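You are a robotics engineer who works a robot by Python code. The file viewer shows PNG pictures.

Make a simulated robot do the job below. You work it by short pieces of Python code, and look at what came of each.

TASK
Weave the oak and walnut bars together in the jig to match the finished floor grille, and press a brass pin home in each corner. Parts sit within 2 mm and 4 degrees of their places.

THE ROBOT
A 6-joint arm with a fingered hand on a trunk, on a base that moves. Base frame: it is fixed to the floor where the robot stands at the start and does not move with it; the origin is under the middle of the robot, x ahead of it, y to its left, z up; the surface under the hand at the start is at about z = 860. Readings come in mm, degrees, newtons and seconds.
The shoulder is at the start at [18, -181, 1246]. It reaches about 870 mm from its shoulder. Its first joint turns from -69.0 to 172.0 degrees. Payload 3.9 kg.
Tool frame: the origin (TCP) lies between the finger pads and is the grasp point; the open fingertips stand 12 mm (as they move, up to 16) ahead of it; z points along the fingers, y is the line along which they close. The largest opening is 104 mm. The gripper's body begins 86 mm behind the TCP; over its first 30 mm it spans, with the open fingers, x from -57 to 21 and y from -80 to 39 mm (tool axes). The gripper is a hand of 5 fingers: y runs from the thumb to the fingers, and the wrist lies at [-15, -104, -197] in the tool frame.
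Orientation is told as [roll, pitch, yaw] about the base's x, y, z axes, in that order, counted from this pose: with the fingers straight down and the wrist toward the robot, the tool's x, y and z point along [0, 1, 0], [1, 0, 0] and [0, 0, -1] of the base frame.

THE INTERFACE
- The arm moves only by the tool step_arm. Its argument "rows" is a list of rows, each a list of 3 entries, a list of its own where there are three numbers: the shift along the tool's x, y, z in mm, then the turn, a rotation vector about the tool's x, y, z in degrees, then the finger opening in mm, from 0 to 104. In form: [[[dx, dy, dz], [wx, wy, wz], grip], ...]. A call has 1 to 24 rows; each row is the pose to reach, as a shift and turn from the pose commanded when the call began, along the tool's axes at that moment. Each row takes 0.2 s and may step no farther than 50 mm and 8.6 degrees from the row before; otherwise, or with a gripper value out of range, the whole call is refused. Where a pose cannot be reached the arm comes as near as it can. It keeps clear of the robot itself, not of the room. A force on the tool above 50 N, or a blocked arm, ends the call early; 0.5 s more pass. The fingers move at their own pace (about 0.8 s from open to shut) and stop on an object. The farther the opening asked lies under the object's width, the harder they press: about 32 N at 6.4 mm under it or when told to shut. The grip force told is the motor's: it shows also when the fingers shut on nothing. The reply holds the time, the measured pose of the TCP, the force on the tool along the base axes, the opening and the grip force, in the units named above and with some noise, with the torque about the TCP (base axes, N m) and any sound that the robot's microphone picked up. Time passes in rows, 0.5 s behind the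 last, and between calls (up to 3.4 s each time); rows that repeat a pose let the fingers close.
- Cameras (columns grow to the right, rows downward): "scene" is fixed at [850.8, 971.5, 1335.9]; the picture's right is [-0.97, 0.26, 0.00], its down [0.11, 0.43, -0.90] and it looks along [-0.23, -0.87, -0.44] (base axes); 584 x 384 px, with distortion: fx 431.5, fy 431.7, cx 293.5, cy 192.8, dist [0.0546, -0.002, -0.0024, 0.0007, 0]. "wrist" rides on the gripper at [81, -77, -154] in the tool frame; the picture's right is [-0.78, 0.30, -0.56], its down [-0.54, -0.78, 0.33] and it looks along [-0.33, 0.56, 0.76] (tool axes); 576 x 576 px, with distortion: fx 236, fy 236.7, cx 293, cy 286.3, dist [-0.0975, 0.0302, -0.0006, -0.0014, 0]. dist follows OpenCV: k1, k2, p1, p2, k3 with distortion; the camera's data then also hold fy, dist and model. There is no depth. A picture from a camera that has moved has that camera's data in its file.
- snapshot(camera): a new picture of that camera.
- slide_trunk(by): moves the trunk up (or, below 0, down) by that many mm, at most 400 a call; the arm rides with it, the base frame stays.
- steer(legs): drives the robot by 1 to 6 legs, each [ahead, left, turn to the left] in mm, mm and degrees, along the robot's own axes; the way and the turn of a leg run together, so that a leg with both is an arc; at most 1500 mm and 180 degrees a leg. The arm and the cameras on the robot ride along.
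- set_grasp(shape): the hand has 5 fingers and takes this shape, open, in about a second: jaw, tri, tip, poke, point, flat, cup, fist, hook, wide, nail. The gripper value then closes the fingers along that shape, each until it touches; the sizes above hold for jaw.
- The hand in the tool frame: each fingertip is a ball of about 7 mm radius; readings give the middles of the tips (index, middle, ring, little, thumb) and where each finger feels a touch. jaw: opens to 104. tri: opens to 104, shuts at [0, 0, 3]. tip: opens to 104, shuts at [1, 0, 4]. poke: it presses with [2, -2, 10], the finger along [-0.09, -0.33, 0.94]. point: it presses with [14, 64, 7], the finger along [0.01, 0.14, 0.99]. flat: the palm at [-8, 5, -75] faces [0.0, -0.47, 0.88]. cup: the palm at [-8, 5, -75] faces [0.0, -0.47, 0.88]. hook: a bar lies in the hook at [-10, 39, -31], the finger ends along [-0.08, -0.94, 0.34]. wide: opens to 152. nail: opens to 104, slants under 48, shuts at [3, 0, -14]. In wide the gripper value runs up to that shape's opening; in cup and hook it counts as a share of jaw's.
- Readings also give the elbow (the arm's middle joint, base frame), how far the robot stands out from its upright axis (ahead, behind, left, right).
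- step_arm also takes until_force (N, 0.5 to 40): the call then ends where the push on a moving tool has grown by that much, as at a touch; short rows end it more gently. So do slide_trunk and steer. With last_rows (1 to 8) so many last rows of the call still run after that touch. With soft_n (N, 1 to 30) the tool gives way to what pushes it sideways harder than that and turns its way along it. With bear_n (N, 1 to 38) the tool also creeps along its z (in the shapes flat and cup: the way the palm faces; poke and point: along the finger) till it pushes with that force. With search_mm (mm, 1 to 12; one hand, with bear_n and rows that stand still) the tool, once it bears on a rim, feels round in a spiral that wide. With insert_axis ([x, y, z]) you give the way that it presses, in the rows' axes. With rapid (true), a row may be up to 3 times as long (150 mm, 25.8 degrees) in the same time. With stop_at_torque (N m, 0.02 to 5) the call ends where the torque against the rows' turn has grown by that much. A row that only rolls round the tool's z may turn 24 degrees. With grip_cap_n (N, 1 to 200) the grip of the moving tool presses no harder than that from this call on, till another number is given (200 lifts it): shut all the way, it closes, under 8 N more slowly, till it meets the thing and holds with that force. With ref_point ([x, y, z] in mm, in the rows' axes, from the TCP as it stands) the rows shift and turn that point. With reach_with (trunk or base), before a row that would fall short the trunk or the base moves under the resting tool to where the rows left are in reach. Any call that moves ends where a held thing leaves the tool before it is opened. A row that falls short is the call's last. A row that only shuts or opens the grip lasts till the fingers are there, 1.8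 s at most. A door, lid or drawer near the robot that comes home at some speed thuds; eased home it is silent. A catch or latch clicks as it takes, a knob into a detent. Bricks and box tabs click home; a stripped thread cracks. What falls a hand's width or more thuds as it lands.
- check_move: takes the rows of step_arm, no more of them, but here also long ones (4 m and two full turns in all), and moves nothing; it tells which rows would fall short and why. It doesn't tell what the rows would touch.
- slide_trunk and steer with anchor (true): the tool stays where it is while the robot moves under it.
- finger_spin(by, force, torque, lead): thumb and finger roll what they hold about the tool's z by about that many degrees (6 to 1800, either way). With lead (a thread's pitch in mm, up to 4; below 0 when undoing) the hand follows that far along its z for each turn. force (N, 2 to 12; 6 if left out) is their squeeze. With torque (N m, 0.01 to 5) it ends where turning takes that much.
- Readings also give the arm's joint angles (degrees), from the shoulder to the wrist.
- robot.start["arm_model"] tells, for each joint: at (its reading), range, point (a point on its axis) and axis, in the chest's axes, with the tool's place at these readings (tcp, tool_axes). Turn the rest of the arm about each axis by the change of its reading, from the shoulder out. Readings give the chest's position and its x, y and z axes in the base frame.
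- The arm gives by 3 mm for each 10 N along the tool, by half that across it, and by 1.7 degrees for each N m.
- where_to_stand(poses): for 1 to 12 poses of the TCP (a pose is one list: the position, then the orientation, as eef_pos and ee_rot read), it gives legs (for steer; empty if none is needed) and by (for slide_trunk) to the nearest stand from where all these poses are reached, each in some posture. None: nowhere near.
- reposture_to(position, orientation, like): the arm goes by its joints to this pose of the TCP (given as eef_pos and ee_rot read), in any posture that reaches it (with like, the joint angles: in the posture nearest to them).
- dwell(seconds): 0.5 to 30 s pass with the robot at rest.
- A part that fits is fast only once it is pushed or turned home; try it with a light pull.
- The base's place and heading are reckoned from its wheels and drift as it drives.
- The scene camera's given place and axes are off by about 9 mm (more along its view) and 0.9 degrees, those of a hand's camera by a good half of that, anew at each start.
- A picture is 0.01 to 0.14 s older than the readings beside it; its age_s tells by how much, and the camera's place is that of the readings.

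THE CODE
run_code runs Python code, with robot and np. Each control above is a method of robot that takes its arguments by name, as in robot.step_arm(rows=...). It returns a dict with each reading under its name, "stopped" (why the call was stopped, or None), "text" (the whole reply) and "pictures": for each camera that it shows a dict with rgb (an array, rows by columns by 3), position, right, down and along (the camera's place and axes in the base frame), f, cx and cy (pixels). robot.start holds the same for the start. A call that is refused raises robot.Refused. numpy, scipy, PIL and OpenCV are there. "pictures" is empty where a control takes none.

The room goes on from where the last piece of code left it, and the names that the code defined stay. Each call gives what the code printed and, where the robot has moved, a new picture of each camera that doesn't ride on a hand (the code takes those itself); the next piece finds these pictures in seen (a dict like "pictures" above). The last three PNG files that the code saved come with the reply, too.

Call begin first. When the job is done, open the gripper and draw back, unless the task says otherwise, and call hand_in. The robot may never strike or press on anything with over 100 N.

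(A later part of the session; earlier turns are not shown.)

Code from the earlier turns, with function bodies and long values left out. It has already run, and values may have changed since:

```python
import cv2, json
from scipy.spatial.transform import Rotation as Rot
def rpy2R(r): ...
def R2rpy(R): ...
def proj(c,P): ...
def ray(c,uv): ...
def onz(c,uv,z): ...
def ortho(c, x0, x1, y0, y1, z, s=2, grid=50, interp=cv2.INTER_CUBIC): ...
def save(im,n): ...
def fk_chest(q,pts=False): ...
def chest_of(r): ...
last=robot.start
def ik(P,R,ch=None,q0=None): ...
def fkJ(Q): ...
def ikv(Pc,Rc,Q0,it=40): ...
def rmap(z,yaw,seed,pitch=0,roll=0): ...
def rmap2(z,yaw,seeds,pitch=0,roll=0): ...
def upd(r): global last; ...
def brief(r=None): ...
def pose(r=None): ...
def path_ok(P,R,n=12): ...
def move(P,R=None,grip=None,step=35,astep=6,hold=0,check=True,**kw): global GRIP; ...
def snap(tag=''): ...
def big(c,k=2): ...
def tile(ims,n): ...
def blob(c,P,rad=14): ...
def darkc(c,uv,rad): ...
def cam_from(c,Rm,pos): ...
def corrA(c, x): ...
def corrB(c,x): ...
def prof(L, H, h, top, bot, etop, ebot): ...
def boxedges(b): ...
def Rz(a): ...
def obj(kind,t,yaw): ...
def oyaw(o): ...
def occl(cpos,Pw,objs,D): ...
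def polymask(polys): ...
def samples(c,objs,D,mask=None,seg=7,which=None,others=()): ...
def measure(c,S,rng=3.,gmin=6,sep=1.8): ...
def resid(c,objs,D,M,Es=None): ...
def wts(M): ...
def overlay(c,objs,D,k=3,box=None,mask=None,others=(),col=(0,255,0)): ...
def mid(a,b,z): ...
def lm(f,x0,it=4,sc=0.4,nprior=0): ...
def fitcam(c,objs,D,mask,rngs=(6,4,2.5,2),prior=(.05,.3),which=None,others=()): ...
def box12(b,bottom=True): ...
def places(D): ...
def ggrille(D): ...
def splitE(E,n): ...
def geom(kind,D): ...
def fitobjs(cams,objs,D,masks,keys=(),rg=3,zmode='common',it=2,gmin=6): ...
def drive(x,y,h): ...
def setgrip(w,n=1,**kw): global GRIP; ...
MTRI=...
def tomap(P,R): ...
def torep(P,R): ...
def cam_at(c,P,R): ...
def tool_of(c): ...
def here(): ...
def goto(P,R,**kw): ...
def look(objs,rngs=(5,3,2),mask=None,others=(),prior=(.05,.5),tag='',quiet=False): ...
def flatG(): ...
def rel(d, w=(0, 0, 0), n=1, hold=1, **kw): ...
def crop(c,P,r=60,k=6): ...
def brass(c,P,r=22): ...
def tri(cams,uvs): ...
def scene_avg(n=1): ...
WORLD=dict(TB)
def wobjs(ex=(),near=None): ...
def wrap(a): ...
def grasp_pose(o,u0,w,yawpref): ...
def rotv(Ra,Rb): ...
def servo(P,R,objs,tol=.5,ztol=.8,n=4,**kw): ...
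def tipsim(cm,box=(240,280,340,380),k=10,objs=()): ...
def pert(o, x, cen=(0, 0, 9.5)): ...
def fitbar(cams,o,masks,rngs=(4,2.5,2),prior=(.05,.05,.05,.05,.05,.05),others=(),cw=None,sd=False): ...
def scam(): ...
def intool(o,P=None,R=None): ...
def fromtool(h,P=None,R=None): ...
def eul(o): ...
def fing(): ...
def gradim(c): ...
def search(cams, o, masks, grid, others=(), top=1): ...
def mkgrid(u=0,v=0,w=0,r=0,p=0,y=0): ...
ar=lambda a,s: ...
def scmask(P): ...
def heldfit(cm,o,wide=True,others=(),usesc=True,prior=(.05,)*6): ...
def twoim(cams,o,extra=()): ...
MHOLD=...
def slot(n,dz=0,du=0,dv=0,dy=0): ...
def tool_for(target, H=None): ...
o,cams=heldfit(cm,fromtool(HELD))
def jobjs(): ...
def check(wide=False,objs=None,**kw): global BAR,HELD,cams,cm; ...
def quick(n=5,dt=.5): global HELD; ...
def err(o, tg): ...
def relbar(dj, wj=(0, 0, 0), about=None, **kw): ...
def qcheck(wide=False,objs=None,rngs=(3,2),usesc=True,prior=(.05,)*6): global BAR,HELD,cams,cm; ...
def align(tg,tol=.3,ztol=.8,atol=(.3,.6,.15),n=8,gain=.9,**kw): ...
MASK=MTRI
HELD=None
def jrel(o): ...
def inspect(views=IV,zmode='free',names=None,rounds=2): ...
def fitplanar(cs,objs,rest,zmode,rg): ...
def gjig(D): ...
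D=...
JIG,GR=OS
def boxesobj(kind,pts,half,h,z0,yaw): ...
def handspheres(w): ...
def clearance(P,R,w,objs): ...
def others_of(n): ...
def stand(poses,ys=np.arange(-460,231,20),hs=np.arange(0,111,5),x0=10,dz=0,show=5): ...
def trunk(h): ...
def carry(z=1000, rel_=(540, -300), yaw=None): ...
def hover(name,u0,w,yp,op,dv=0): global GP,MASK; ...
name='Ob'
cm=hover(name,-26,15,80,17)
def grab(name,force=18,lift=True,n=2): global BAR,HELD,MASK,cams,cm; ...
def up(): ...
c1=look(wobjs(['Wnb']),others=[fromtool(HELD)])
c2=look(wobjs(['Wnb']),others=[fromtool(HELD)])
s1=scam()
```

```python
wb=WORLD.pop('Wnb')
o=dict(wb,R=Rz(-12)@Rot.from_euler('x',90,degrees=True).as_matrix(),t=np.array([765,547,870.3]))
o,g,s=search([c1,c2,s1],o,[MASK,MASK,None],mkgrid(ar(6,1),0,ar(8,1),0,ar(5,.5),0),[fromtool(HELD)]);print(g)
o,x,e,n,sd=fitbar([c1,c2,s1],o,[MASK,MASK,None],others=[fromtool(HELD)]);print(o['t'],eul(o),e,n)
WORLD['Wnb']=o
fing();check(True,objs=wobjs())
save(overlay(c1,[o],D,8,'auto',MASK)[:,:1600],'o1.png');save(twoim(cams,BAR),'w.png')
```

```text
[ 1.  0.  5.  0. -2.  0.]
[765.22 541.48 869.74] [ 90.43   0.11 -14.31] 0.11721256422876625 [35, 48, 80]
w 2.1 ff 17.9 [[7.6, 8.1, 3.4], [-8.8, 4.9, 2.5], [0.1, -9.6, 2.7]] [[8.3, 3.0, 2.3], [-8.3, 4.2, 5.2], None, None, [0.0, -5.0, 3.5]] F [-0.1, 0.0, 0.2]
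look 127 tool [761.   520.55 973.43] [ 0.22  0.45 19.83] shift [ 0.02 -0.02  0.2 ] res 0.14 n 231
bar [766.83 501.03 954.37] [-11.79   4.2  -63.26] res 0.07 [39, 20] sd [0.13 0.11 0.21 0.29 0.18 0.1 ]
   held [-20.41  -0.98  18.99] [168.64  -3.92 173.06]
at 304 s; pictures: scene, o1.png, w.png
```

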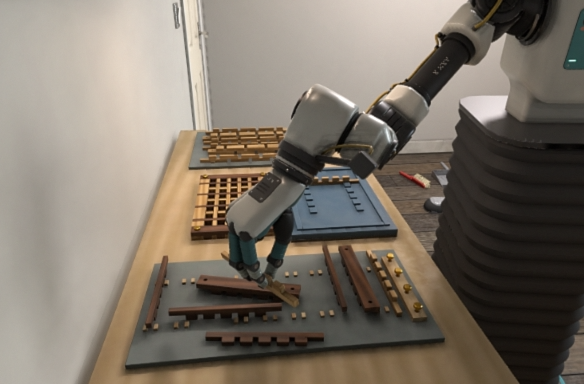

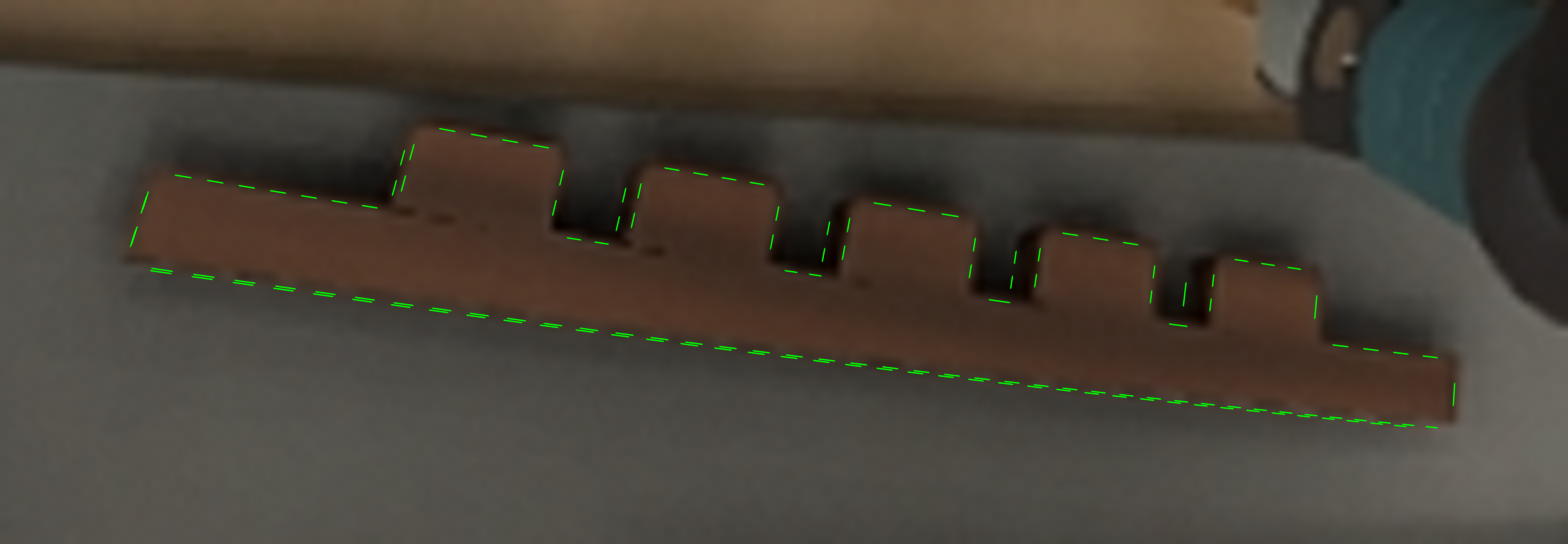

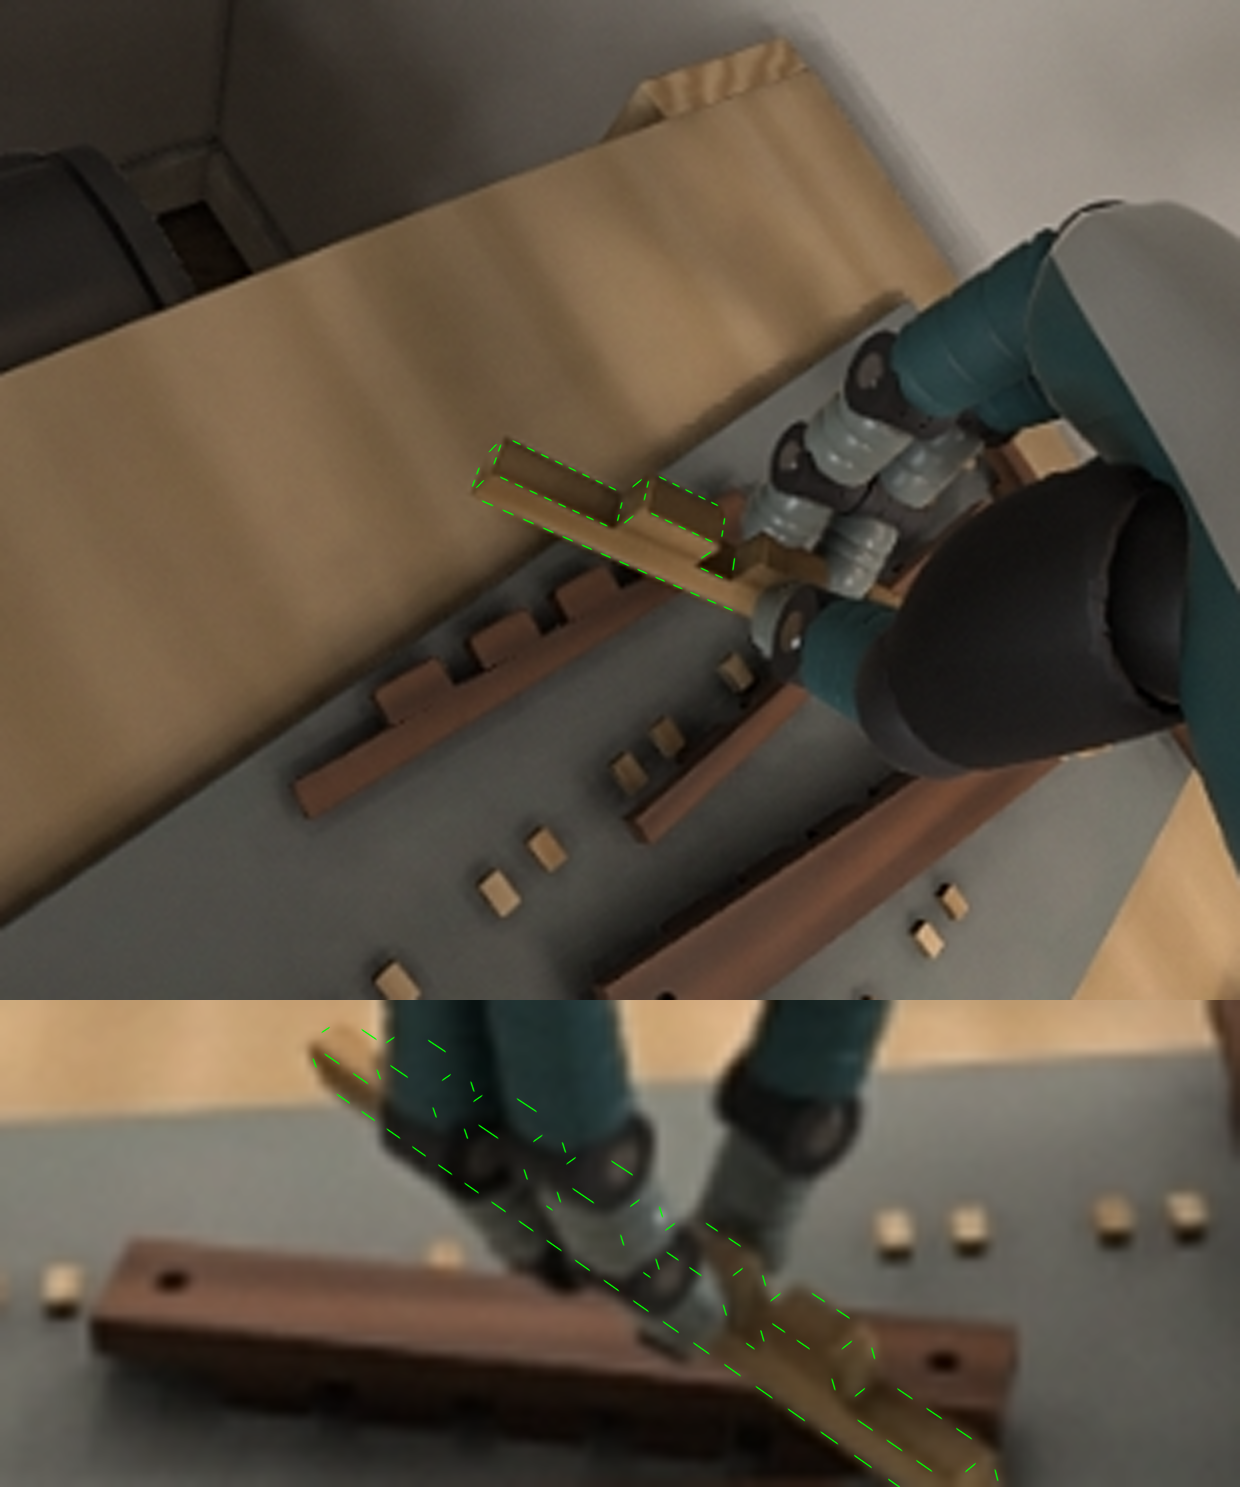

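```python
quick(3,1.5)
flatG();P,R=pose()
move([640,400,975],R,step=20);quick(1)
trunk(0);quick(1)
drive(0,0,38);quick(1);brief()
```

```text
305.9 [-20.03  -1.21  18.51] [168.71  -4.   173.03] 0.05 18.1 0.9
307.4 [-21.37  -2.    18.06] [168.87  -2.34 175.38] 0.04 18.1 1.2
308.9 [-21.52  -2.31  17.8 ] [169.05  -2.01 176.44] 0.06 18.2 2.0
Traceback (most recent call last):
  File "code51", line 4, in <module>
    move([640,400,975],R,step=20);quick(1)
    ~~~~^^^^^^^^^^^^^^^^^^^^^^^^^
  File "code7", line 23, in move
    if w[0]>2: raise RuntimeError('out of reach %s'%(w,))
               ^^^^^^^^^^^^^^^^^^^^^^^^^^^^^^^^^^^^^^^^^^
RuntimeError: out of reach (np.float64(60.34762288501451), np.float64(20.208397226177595), np.float64(1063.7820417684402), array([-24.28,  86.12, 123.79,  39.74, -73.  ,  96.03]))
at 309 s; pictures: scene
```

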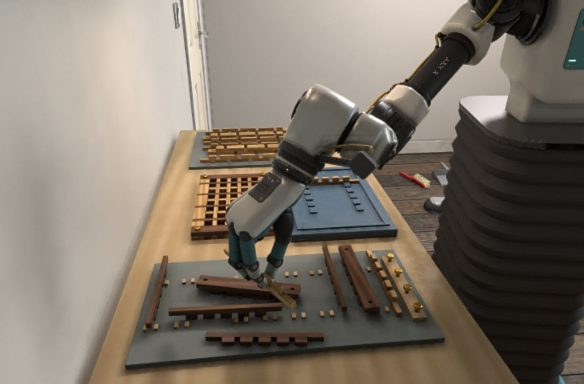

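```python
bx,by,bh=last['robot x, y, heading']
move(Rz(bh)@np.array([520,-400,965])+[bx,by,0],bh+10,step=25,astep=4);check(True,objs=wobjs())
trunk(0)
drive(0,0,38);brief();flatG()
P,R=tool_for(slot('O2',45));print(P,R2rpy(R))
goto(P,R,step=25,astep=4)
check(True,rngs=(8,6,4,2));fing()
save(twoim(cams,BAR,jobjs()),'w.png')
```

```text
look 131 tool [585.04 577.43 961.88] [-0.24 -0.43 81.72] shift [-0.93 -1.55  1.04] res 0.14 n 593
bar [607.26 572.73 942.48] [-9.35  2.1  -4.42] res 0.09 [42, 46] sd [0.11 0.07 0.1  0.34 0.1  0.06]
   held [-22.59  -1.59  19.48] [170.24  -2.37 176.15]
trunk [34.8, 180.0, 1343.1] None
base [-4.7, -6.3, 36.7] None [570.0, 326.0, 294.0, 474.0]
t 317.7 pos [655.0, -15.4, 1035.3] rot [0.0, -0.2, 46.6] F [-0.1, 0.8, 0.2] M [0.01, 0.0, -0.04] w 0.4 ff 17.9 stop None
[512.95 192.91 942.08] [-1.7 -9.9 78.4]
look 132 tool [511.71 197.92 945.73] [-1.4  -9.94 79.16] shift [1.1  4.7  3.08] res 0.15 n 723
bar [533.26 195.43 926.75] [-0.89  1.2  -6.08] res 0.09 [42, 12] sd [0.18 0.16 0.19 0.44 0.2  0.11]
   held [-21.17  -1.68  19.49] [169.31  -3.4  175.52]
w 1.0 ff 18.1 [[8.1, 8.2, 4.0], [-7.9, 6.0, 3.7], [0.3, -10.6, 2.4]] [[6.8, 2.5, 2.9], [-6.5, 3.4, 5.7], None, None, [1.7, -4.7, 3.6]] F [0.3, 0.1, -0.2]
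at 321 s; pictures: scene, w.png
```

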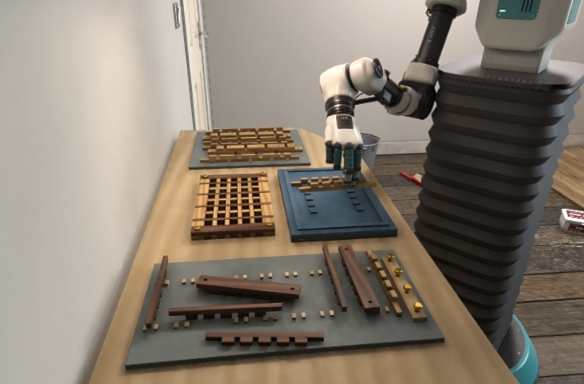

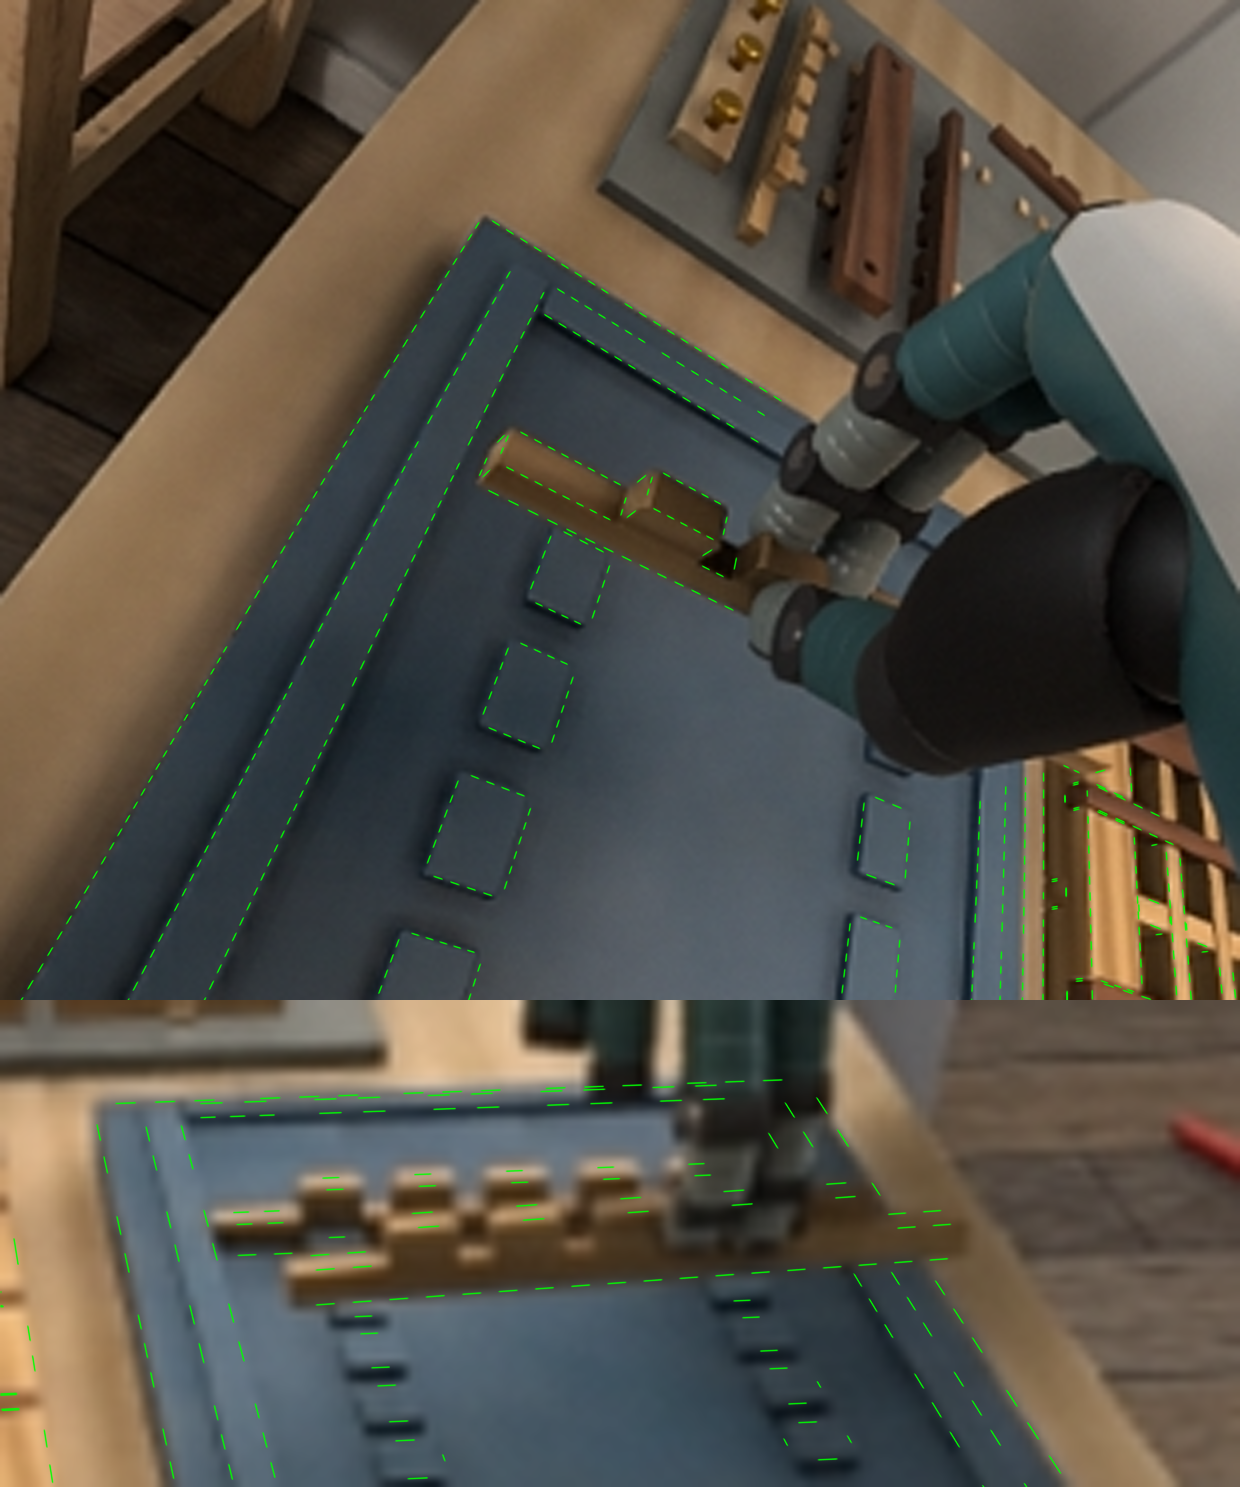

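```python
tg=lambda dz:slot('O2',dz,.2,-.45)
ok=align(tg(9),tol=.5,atol=(.7,1.5,.4),n=6,wide=True)
print(ok);fing()
r=relbar([0,0,-12],n=12,until_force=2.5);qcheck(True);print(err(BAR,tg(0)),last.get('mean force'));fing()
save(twoim(cams,BAR,jobjs()),'w.png')
```

```text
0 err [ -4.83  -3.26 -39.7 ] [-1.19 -0.92 -1.62] F [0.16, -0.04, 0.15]
1 err [-2.2  -2.9  -2.43] [-1.94 -0.02 -5.07] F [0.01, -0.03, -0.11]
2 err [ 3.53  3.09 -1.84] [ 2.81  2.58 10.48] F [0.31, 0.37, 0.16]
3 err [-0.76  0.01  1.21] [-2.22  3.1  -2.33] F [-0.25, 0.13, 0.04]
4 err [-0.79  0.34  0.61] [-0.04  1.08 -0.47] F [0.07, 0.03, -0.33]
5 err [ 0.11  0.42 -0.49] [-0.2   0.23 -1.  ] F [0.47, 0.19, 0.0]
6 err [0.31 0.14 0.27] [ 0.38  0.37 -0.46] F [-0.09, -0.14, 0.02]
False
w 1.6 ff 14.9 [[8.3, 7.2, 3.9], [-9.1, 4.2, 2.7], [-0.1, -10.2, 2.7]] [[7.6, 1.5, 3.0], [-8.3, 3.2, 3.8], None, None, [-0.4, -4.8, 3.3]] F [0.6, -0.9, -0.3]
STOP stopped in row 9: the force on the tool changed by as much as was asked; the commanded pos
(array([ 0.69,  0.87, -2.71]), array([1.55, 0.38, 0.04])) [-0.03, 0.79, 0.0]
w 1.7 ff 17.4 [[7.8, 7.0, 4.2], [-9.6, 3.8, 2.6], [-0.7, -11.4, 3.3]] [[8.0, 2.4, 3.6], [-9.2, 2.9, 3.9], None, None, [-0.3, -5.3, 3.1]] F [0.4, 1.5, -0.9]
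at 334 s; pictures: scene, w.png
```

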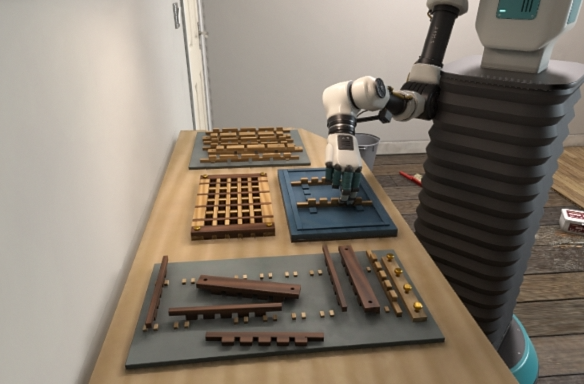

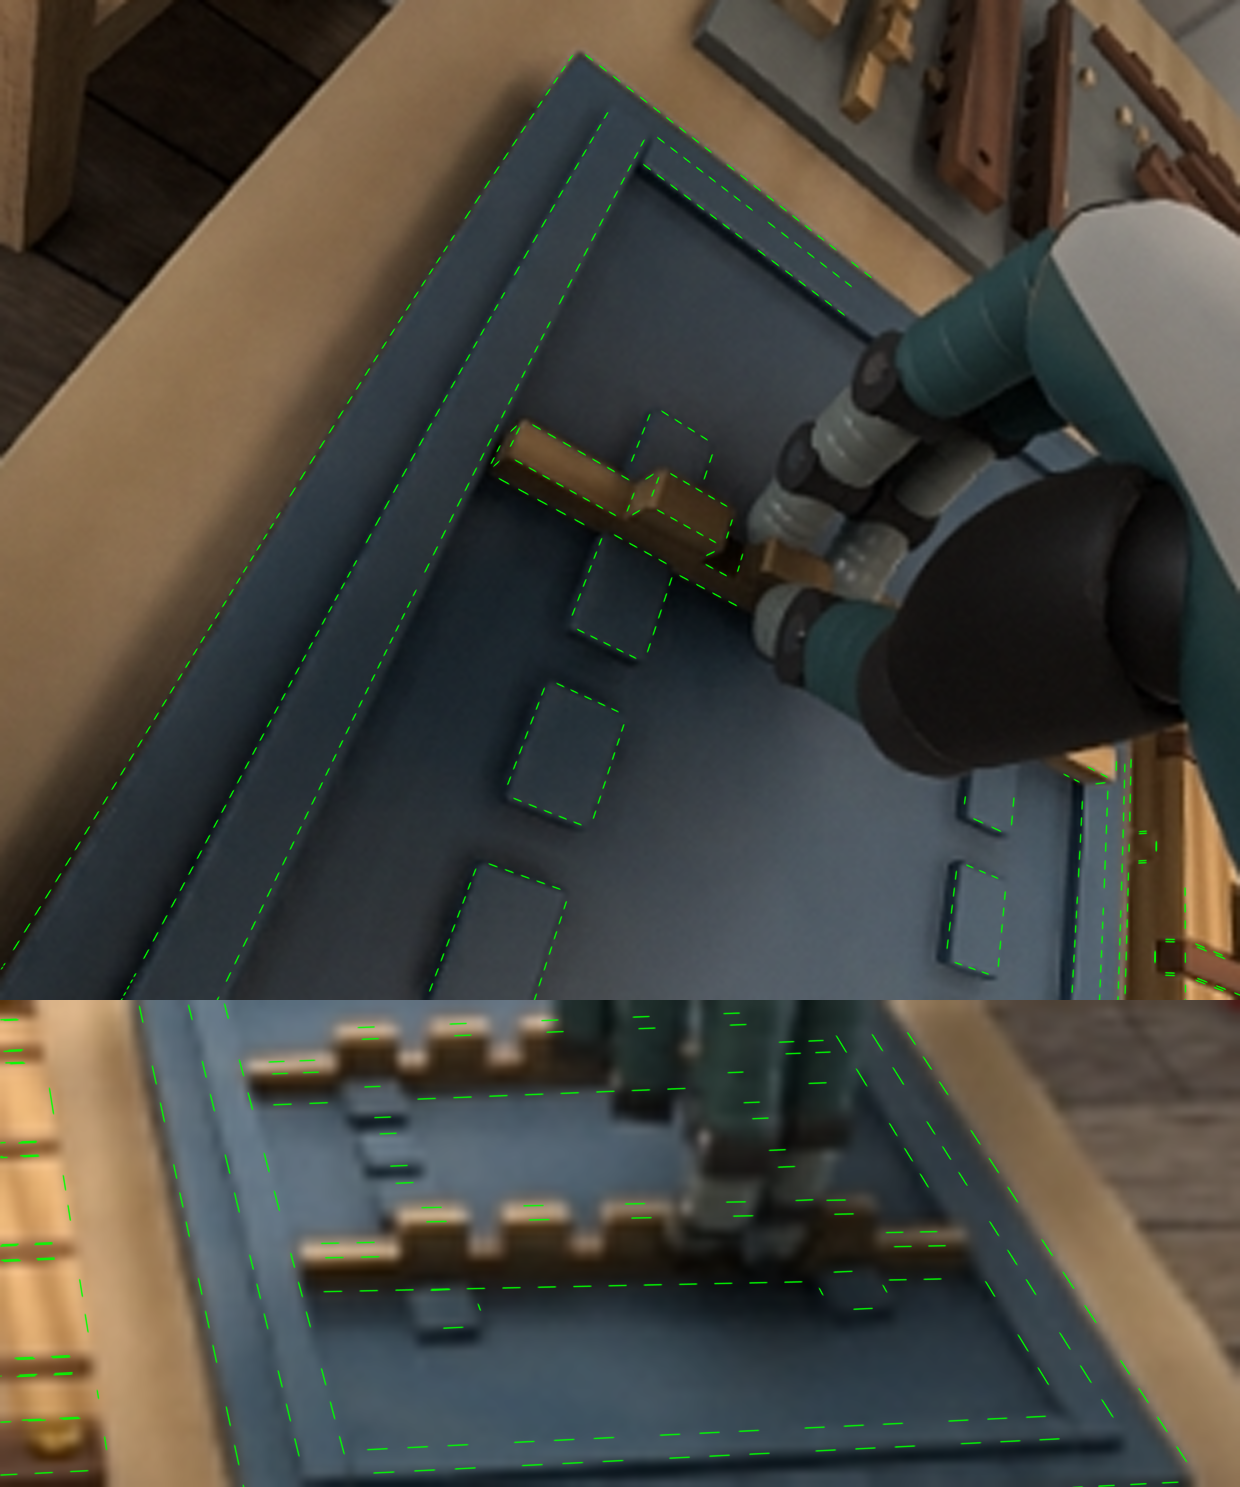

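```python
relbar([.5,1.0,0],[.8,0,0]);qcheck(True);print(err(BAR,tg(0)),last.get('mean force'))
r=relbar([0,0,-5],n=7,until_force=2.5);qcheck(True);print(err(BAR,tg(0)),last.get('mean force'));fing()
```

```text
(array([-0.02, -0.86, -3.03]), array([ 0.39, -1.43, -0.31])) [0.9, -0.53, -0.39]
STOP stopped in row 5: the force on the tool changed by as much as was asked; the commanded pos
(array([-0.09, -0.9 , -1.28]), array([-0.59, -3.29, -0.32])) [-0.05, 0.68, 0.04]
w 2.2 ff 17.6 [[6.5, 6.9, 3.8], [-8.8, 4.4, 2.4], [0.2, -8.9, 2.0]] [[7.5, 3.3, 2.6], [-7.9, 3.3, 4.5], None, None, [0.1, -4.8, 3.2]] F [0.5, -0.3, -0.5]
at 337 s; pictures: scene
```

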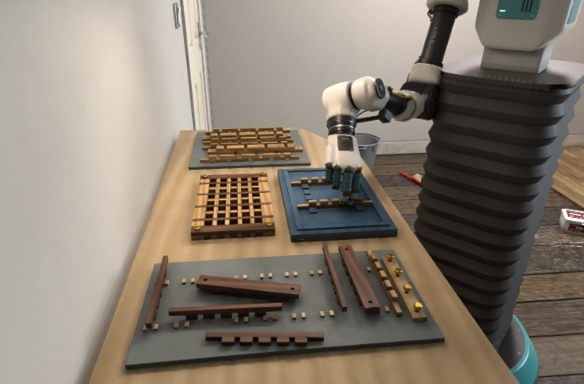

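```python
def trim(tgt,n=6,tol=.25):
    for k in range(n):
        d,w=err(BAR,tgt)
        if np.abs(d[:2]).max()<tol and abs(d[2])<.7 and abs(w[2])<.25: break
        relbar(d*.85,w*[.5,.5,.7]);qcheck();print(err(BAR,tgt),last.get('mean force'))
def release(tgt,op=17):
    global MASK
    setgrip(0,2,grip_cap_n=5);qcheck(True);print('soft',err(BAR,tgt),last.get('mean force'));fing()
    setgrip(op,2);MASK=MTRI
    qcheck(True);print('open',err(BAR,tgt),last.get('mean force'));fing()
trim(tg(.5));release(tg(0))
save(twoim(cams,BAR,jobjs()),'w.png')
```

```text
(array([-0.02, -0.57,  0.06]), array([ 0.03, -1.  , -0.36])) [0.25, 0.48, 0.08]
(array([-0.14, -0.39, -0.1 ]), array([-0.03, -0.96, -0.29])) [-0.28, -0.55, -0.15]
(array([ 0.07, -0.06,  0.17]), array([ 0.02,  0.16, -0.46])) [-0.43, -0.14, 0.4]
(array([0.09, 0.07, 0.01]), array([-0.08,  0.52, -0.46])) [-0.68, 0.1, 0.0]
(array([-0.02,  0.02,  0.12]), array([ 0.11,  0.74, -0.35])) [0.18, -0.39, 0.25]
(array([ 0.03, -0.35, -0.07]), array([-0.15,  0.15, -0.61])) [0.64, -0.49, 0.07]
soft (array([-0.55,  0.01, -0.23]), array([ 0.25,  0.35, -0.03])) [-0.28, -0.58, -0.16]
w 1.2 ff 5.1 [[8.8, 8.4, 4.0], [-8.2, 3.7, 3.3], [2.4, -9.5, 2.3]] [[9.2, 3.1, 4.3], [-7.7, 4.1, 5.1], None, None, [2.7, -4.9, 3.3]] F [-0.3, -0.1, -0.4]
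open (array([-0.18, -0.36, -0.56]), array([ 0.09,  0.4 , -0.44])) [0.17, 0.09, -0.15]
w 17.5 ff 0.1 [[8.7, 15.6, 4.0], [-8.2, 14.2, 3.9], [-0.3, -16.1, 3.3]] None F [0.7, -0.6, -0.3]
at 348 s; pictures: scene, w.png
```

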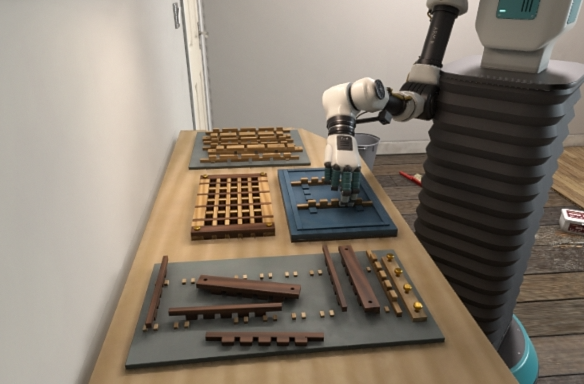

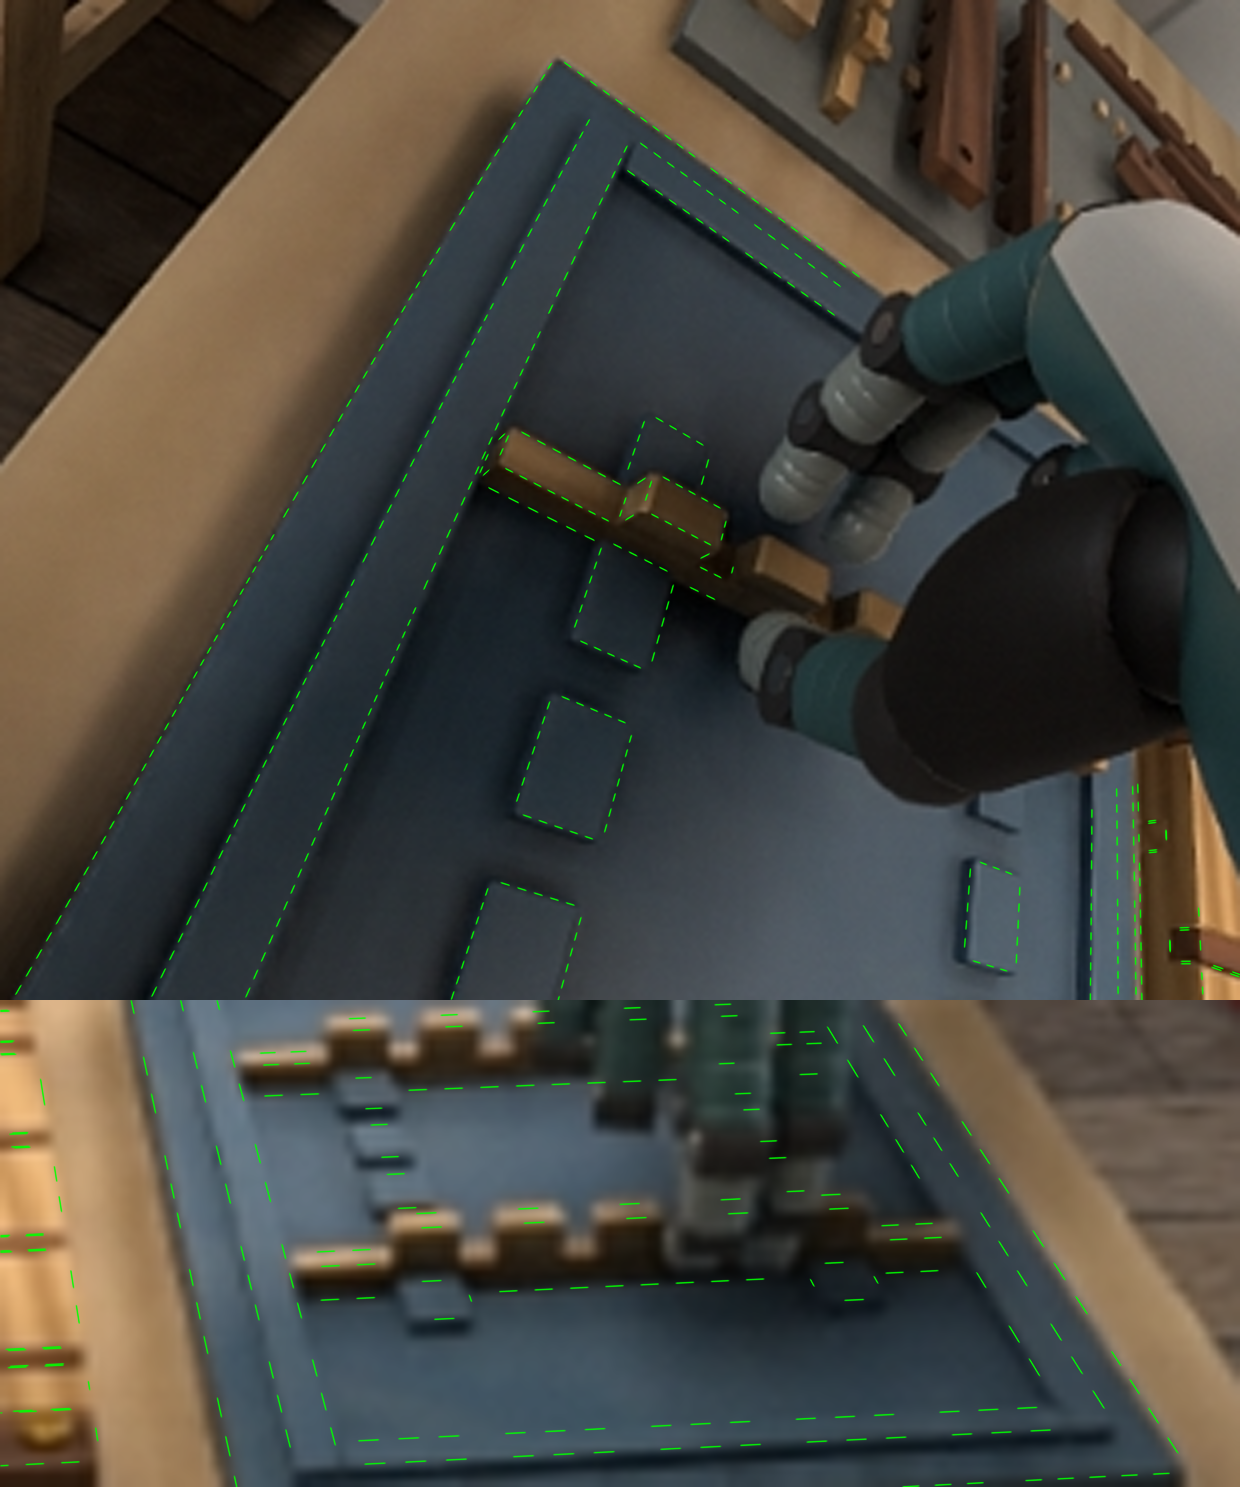

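```python
c0=cam_at(cm,np.zeros(3),np.eye(3))
def onx(uv,x):
    d=ray(c0,uv)[0];return c0['position']+d*(x-c0['position'][0])/d[0]
print(last['fingertips'])
for nm,uv,xs in (('DIP',(290.8,294.5),(14,16,18)),('PIP',(309.5,273.3),(16,18,20)),('thumb IP',(284.6,359.5),(8,10,12,14))): print(nm,[onx(uv,x) for x in xs])
WORLD['@O2']=obj('On',(*BAR['t'][:2],JIG['t'][2]),oyaw(BAR));HELD=None
setgrip(24);rel([0,0,12],n=3);rel([0,0,35],n=2);flatG()
cs=inspect(zmode='fixed')
goto([600,300,1040],-15);setgrip(16);s1=scam();P,R=here()
im=crop(s1,P+[0,0,40],45,12)
u,v=np.round(proj(s1,P+[0,0,40])).astype(int)
for y in range(-60,61,10):
    for z in range(-60,21,10):
        q=(proj(s1,P+R@np.array([8,y,z]))-[u-45,v-45]+.5)*12;cv2.circle(im,tuple(q.round().astype(int).tolist()),2 if (y or z) else 5,(255,255,0),-1)
save(im,'w.png');print(last['fingertips'])
```

```text
[[8.7, 15.6, 4.0], [-8.2, 14.2, 3.9], [-25.0, -6.1, -55.7], [-35.8, -8.6, -61.2], [-0.3, -16.1, 3.3]]
DIP [array([14.  , 27.77, -2.74]), array([16.  , 24.58, -7.39]), array([ 18.  ,  21.39, -12.04])]
PIP [array([ 16.  ,  36.92, -27.05]), array([ 18.  ,  33.33, -31.08]), array([ 20.  ,  29.75, -35.1 ])]
thumb IP [array([  8.  , -27.83, -16.75]), array([ 10.  , -29.18, -20.61]), array([ 12.  , -30.53, -24.47]), array([ 14.  , -31.88, -28.33])]
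@O0 [-59.75  -0.51   0.  ] 0.07862655569704202
@O2 [60.13 -0.34  0.  ] 0.013397718621376953
[[9.2, 15.6, 3.9], [-6.9, 14.4, 2.5], [-25.0, -6.1, -55.7], [-35.8, -7.5, -62.2], [-0.6, -14.3, 2.7]]
at 363 s; pictures: scene, w.png
```

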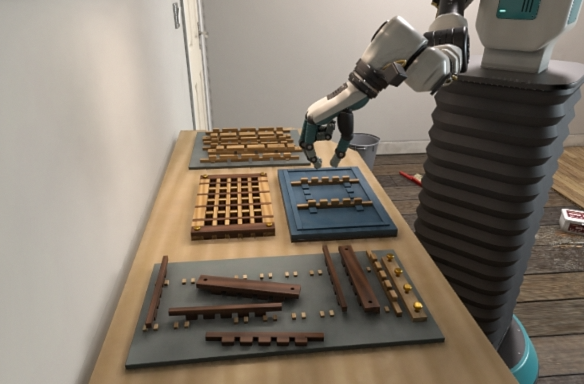

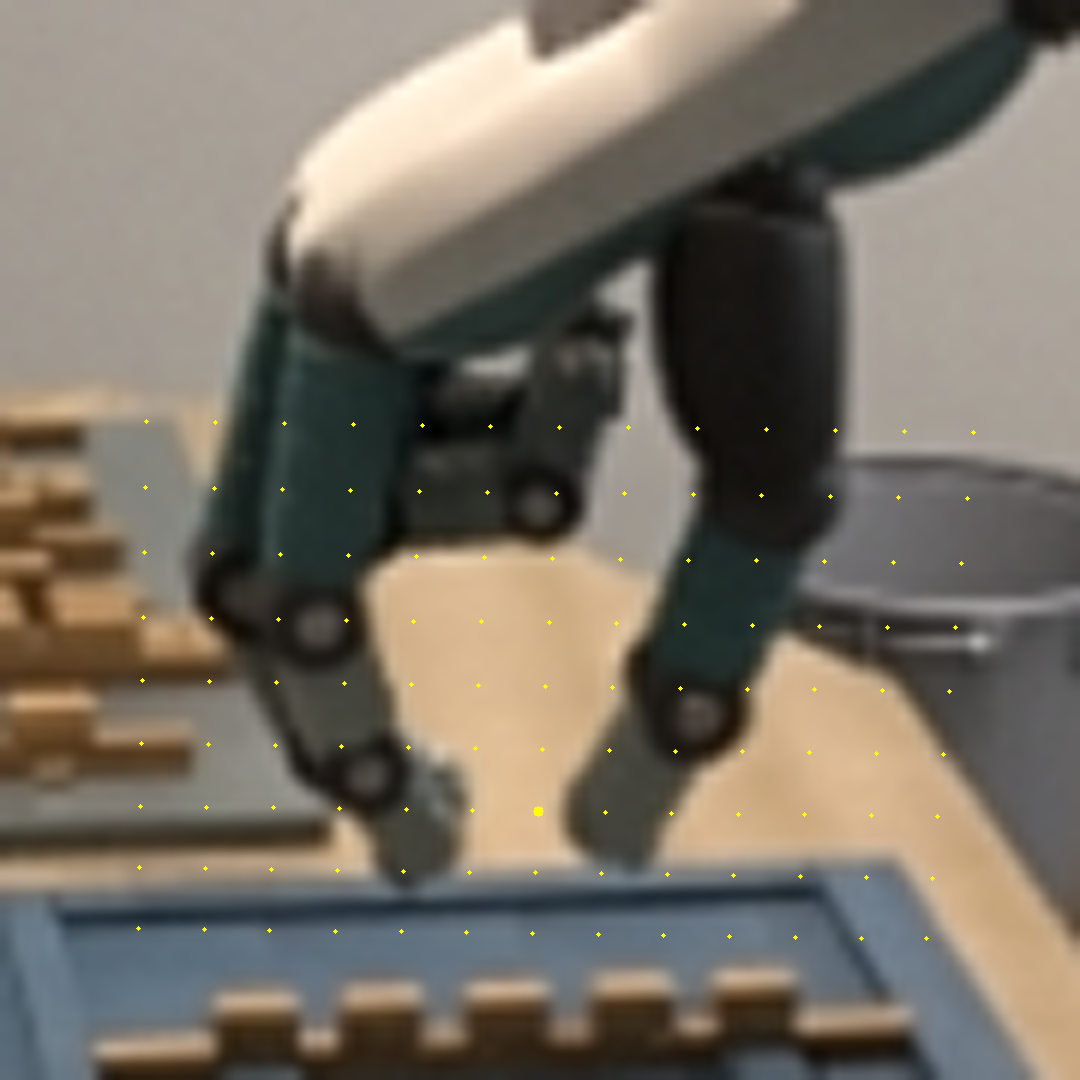

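```python
SHAPE='tri'
def handspheres(w,shape=None):
    shape=shape or SHAPE;S=[];h=w/2+7
    def chain(pts,rs):
        for (a,b),(ra,rb) in zip(zip(pts[:-1],pts[1:]),zip(rs[:-1],rs[1:])):
            for f in np.linspace(0,1,6): S.append((*(np.array(a)*(1-f)+np.array(b)*f),ra*(1-f)+rb*f))
    xi=8.4 if shape=='tri' else 0
    chain([(xi,h,3.6),(xi,h+10,-7.5),(xi,h+19,-30)],[7,7.5,8.5])
    if shape=='tri': chain([(-8.8,h,3.6),(-8.8,h+16,-5),(-8.8,h+30,-24)],[7,7.5,8.5])
    chain([(0,-h,3.3),(0,-h-11,-17)],[7.3,9])
    S+=[(a,-h-3.4,12,.5) for a in(-4,0,4)]
    return np.array(S)
SHAPE='tip'
for u in (-26,0,26):
    for w in (14,15,16):
        P,R=grasp_pose(WORLD['Oa'],u,w,0);print(u,w,[clearance(P+R[:,1]*dv,R,15,others_of('Oa')) for dv in (0,1)])
upd(robot.set_grasp(shape='tip'));setgrip(24)
flatG();carry(1010,yaw=-30)
drive(2,-10,68)
name='Oa';cm=hover(name,-26,15.5,0,15,.8)
save(overlay(cm,wobjs(),D,3,(80,150,420,500),MASK),'w.png')
```

```text
-26 14 [{'Wwa': 2.1, 'BLK': -1.5, 'PEGS': 1.5}, {'Wwa': 1.3, 'BLK': -0.9, 'PEGS': 1.5}]
-26 15 [{'Wwa': 2.7, 'BLK': -0.7, 'PEGS': 2.5}, {'Wwa': 2.0, 'BLK': -0.1, 'PEGS': 2.5}]
-26 16 [{'Wwa': 3.5, 'BLK': -0.5, 'PEGS': 3.5}, {'Wwa': 2.8, 'BLK': 0.2, 'PEGS': 3.5}]
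0 14 [{'Wwa': 1.8, 'BLK': -1.7, 'PH': -4.5}, {'Wwa': 1.0, 'BLK': -1.1, 'PH': -3.5}]
0 15 [{'Wwa': 2.5, 'BLK': -0.8, 'PH': -4.2}, {'Wwa': 1.8, 'BLK': -0.3, 'PH': -3.3}]
0 16 [{'Wwa': 3.2, 'BLK': -0.5, 'PH': -3.7}, {'Wwa': 2.5, 'BLK': -0.1, 'PH': -2.9}]
26 14 [{'Wwa': 1.5, 'BLK': -1.8, 'PH': 1.6}, {'Wwa': 0.8, 'BLK': -1.3, 'PH': 1.9}]
26 15 [{'Wwa': 2.2, 'BLK': -0.9, 'PH': 1.7}, {'Wwa': 1.5, 'BLK': -0.5, 'PH': 2.0}]
26 16 [{'Wwa': 2.9, 'BLK': -0.5, 'PH': 1.9}, {'Wwa': 2.2, 'BLK': -0.4, 'PH': 2.2}]
base [5.5, -8.5, 68.1] None [582.0, 316.0, 284.0, 366.0]
look 154 tool [539.56 424.29 943.66] [-0.22  0.08 -7.49] shift [ 0.94  2.64 -1.81] res 0.17 n 445
look 155 tool [538.5  421.98 913.16] [-0.3   0.12 -7.  ] shift [ 1.12 -1.3   0.38] res 0.15 n 452
bar moved [-0.1  -0.2  -0.   -0.    0.    0.18] 0.09323692315674727 [84]
servo 4 left [ 0.39 -0.24 -0.26] [0.   0.2  0.11]
{'Wwa': 2.4, 'BLK': 0.2, 'PEGS': 3.0}
at 379 s; pictures: scene, w.png
```

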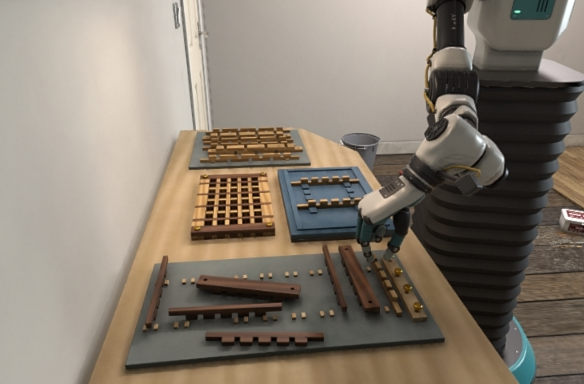

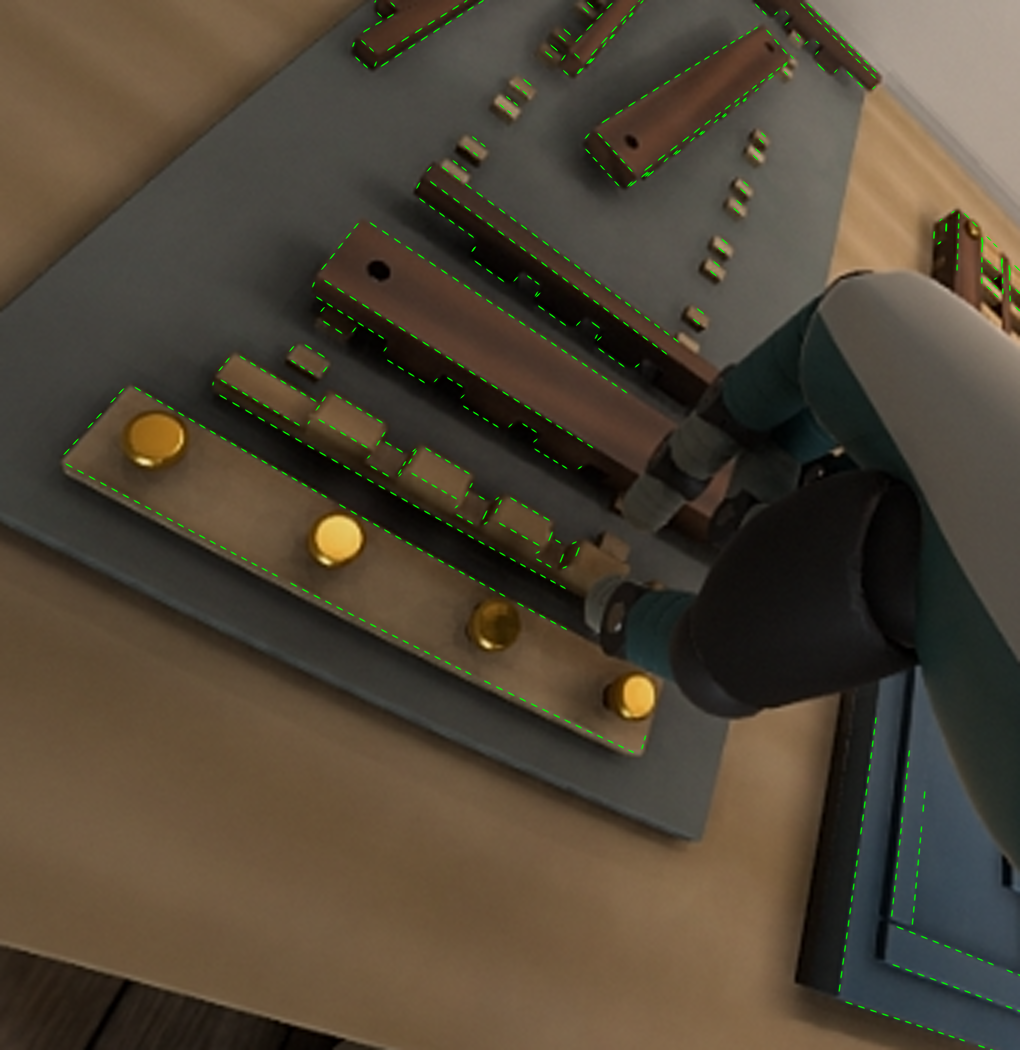

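```python
def descend(stops=(9,0),n=2):
    global cm
    P,R=GP
    for h in stops:
        d=P+[0,0,h]-here()[0]
        r=rel(d,n=max(2,int(np.linalg.norm(d)/1.5)),until_force=2.5)
        if r['stopped'] or r.get('touch'):
            cm=look(wobjs(),rngs=(3,2));print('touch',last.get('touch'),last.get('mean force'),'left',P-here()[0]);return False
        cm=servo(P+[0,0,h],R,wobjs(),tol=.6,ztol=.8,n=n,rngs=(3,2))
        if last.get('touch'): print('touch',last['touch'],last.get('mean force'));return False
    return True
print(descend());fing()
save(tipsim(cm,(200,260,360,380),8,wobjs()),'w.png')
```

```text
servo 2 left [ 0.79  0.61 -0.21] [-0.13 -0.36  0.11]
STOP stopped in row 7: the force on the tool changed by as much as was asked; the commanded pos
look 164 tool [537.58 423.36 888.24] [ 0.06  0.4  -7.02] shift [-0.53  0.86 -0.96] res 0.16 n 469
touch [None, None, None, None, [3.8, -19.5, 12.1]] [0.2, -0.13, 0.28] left [ 1.14 -0.62 -2.84]
False
w 13.9 ff 0.0 [[0.2, 13.6, 3.5], [-8.8, -4.2, -47.0], [-0.4, -15.5, 3.2]] [None, None, None, None, [3.8, -19.5, 12.1]] F [-0.7, 0.6, 0.7]
at 385 s; pictures: scene, w.png
```

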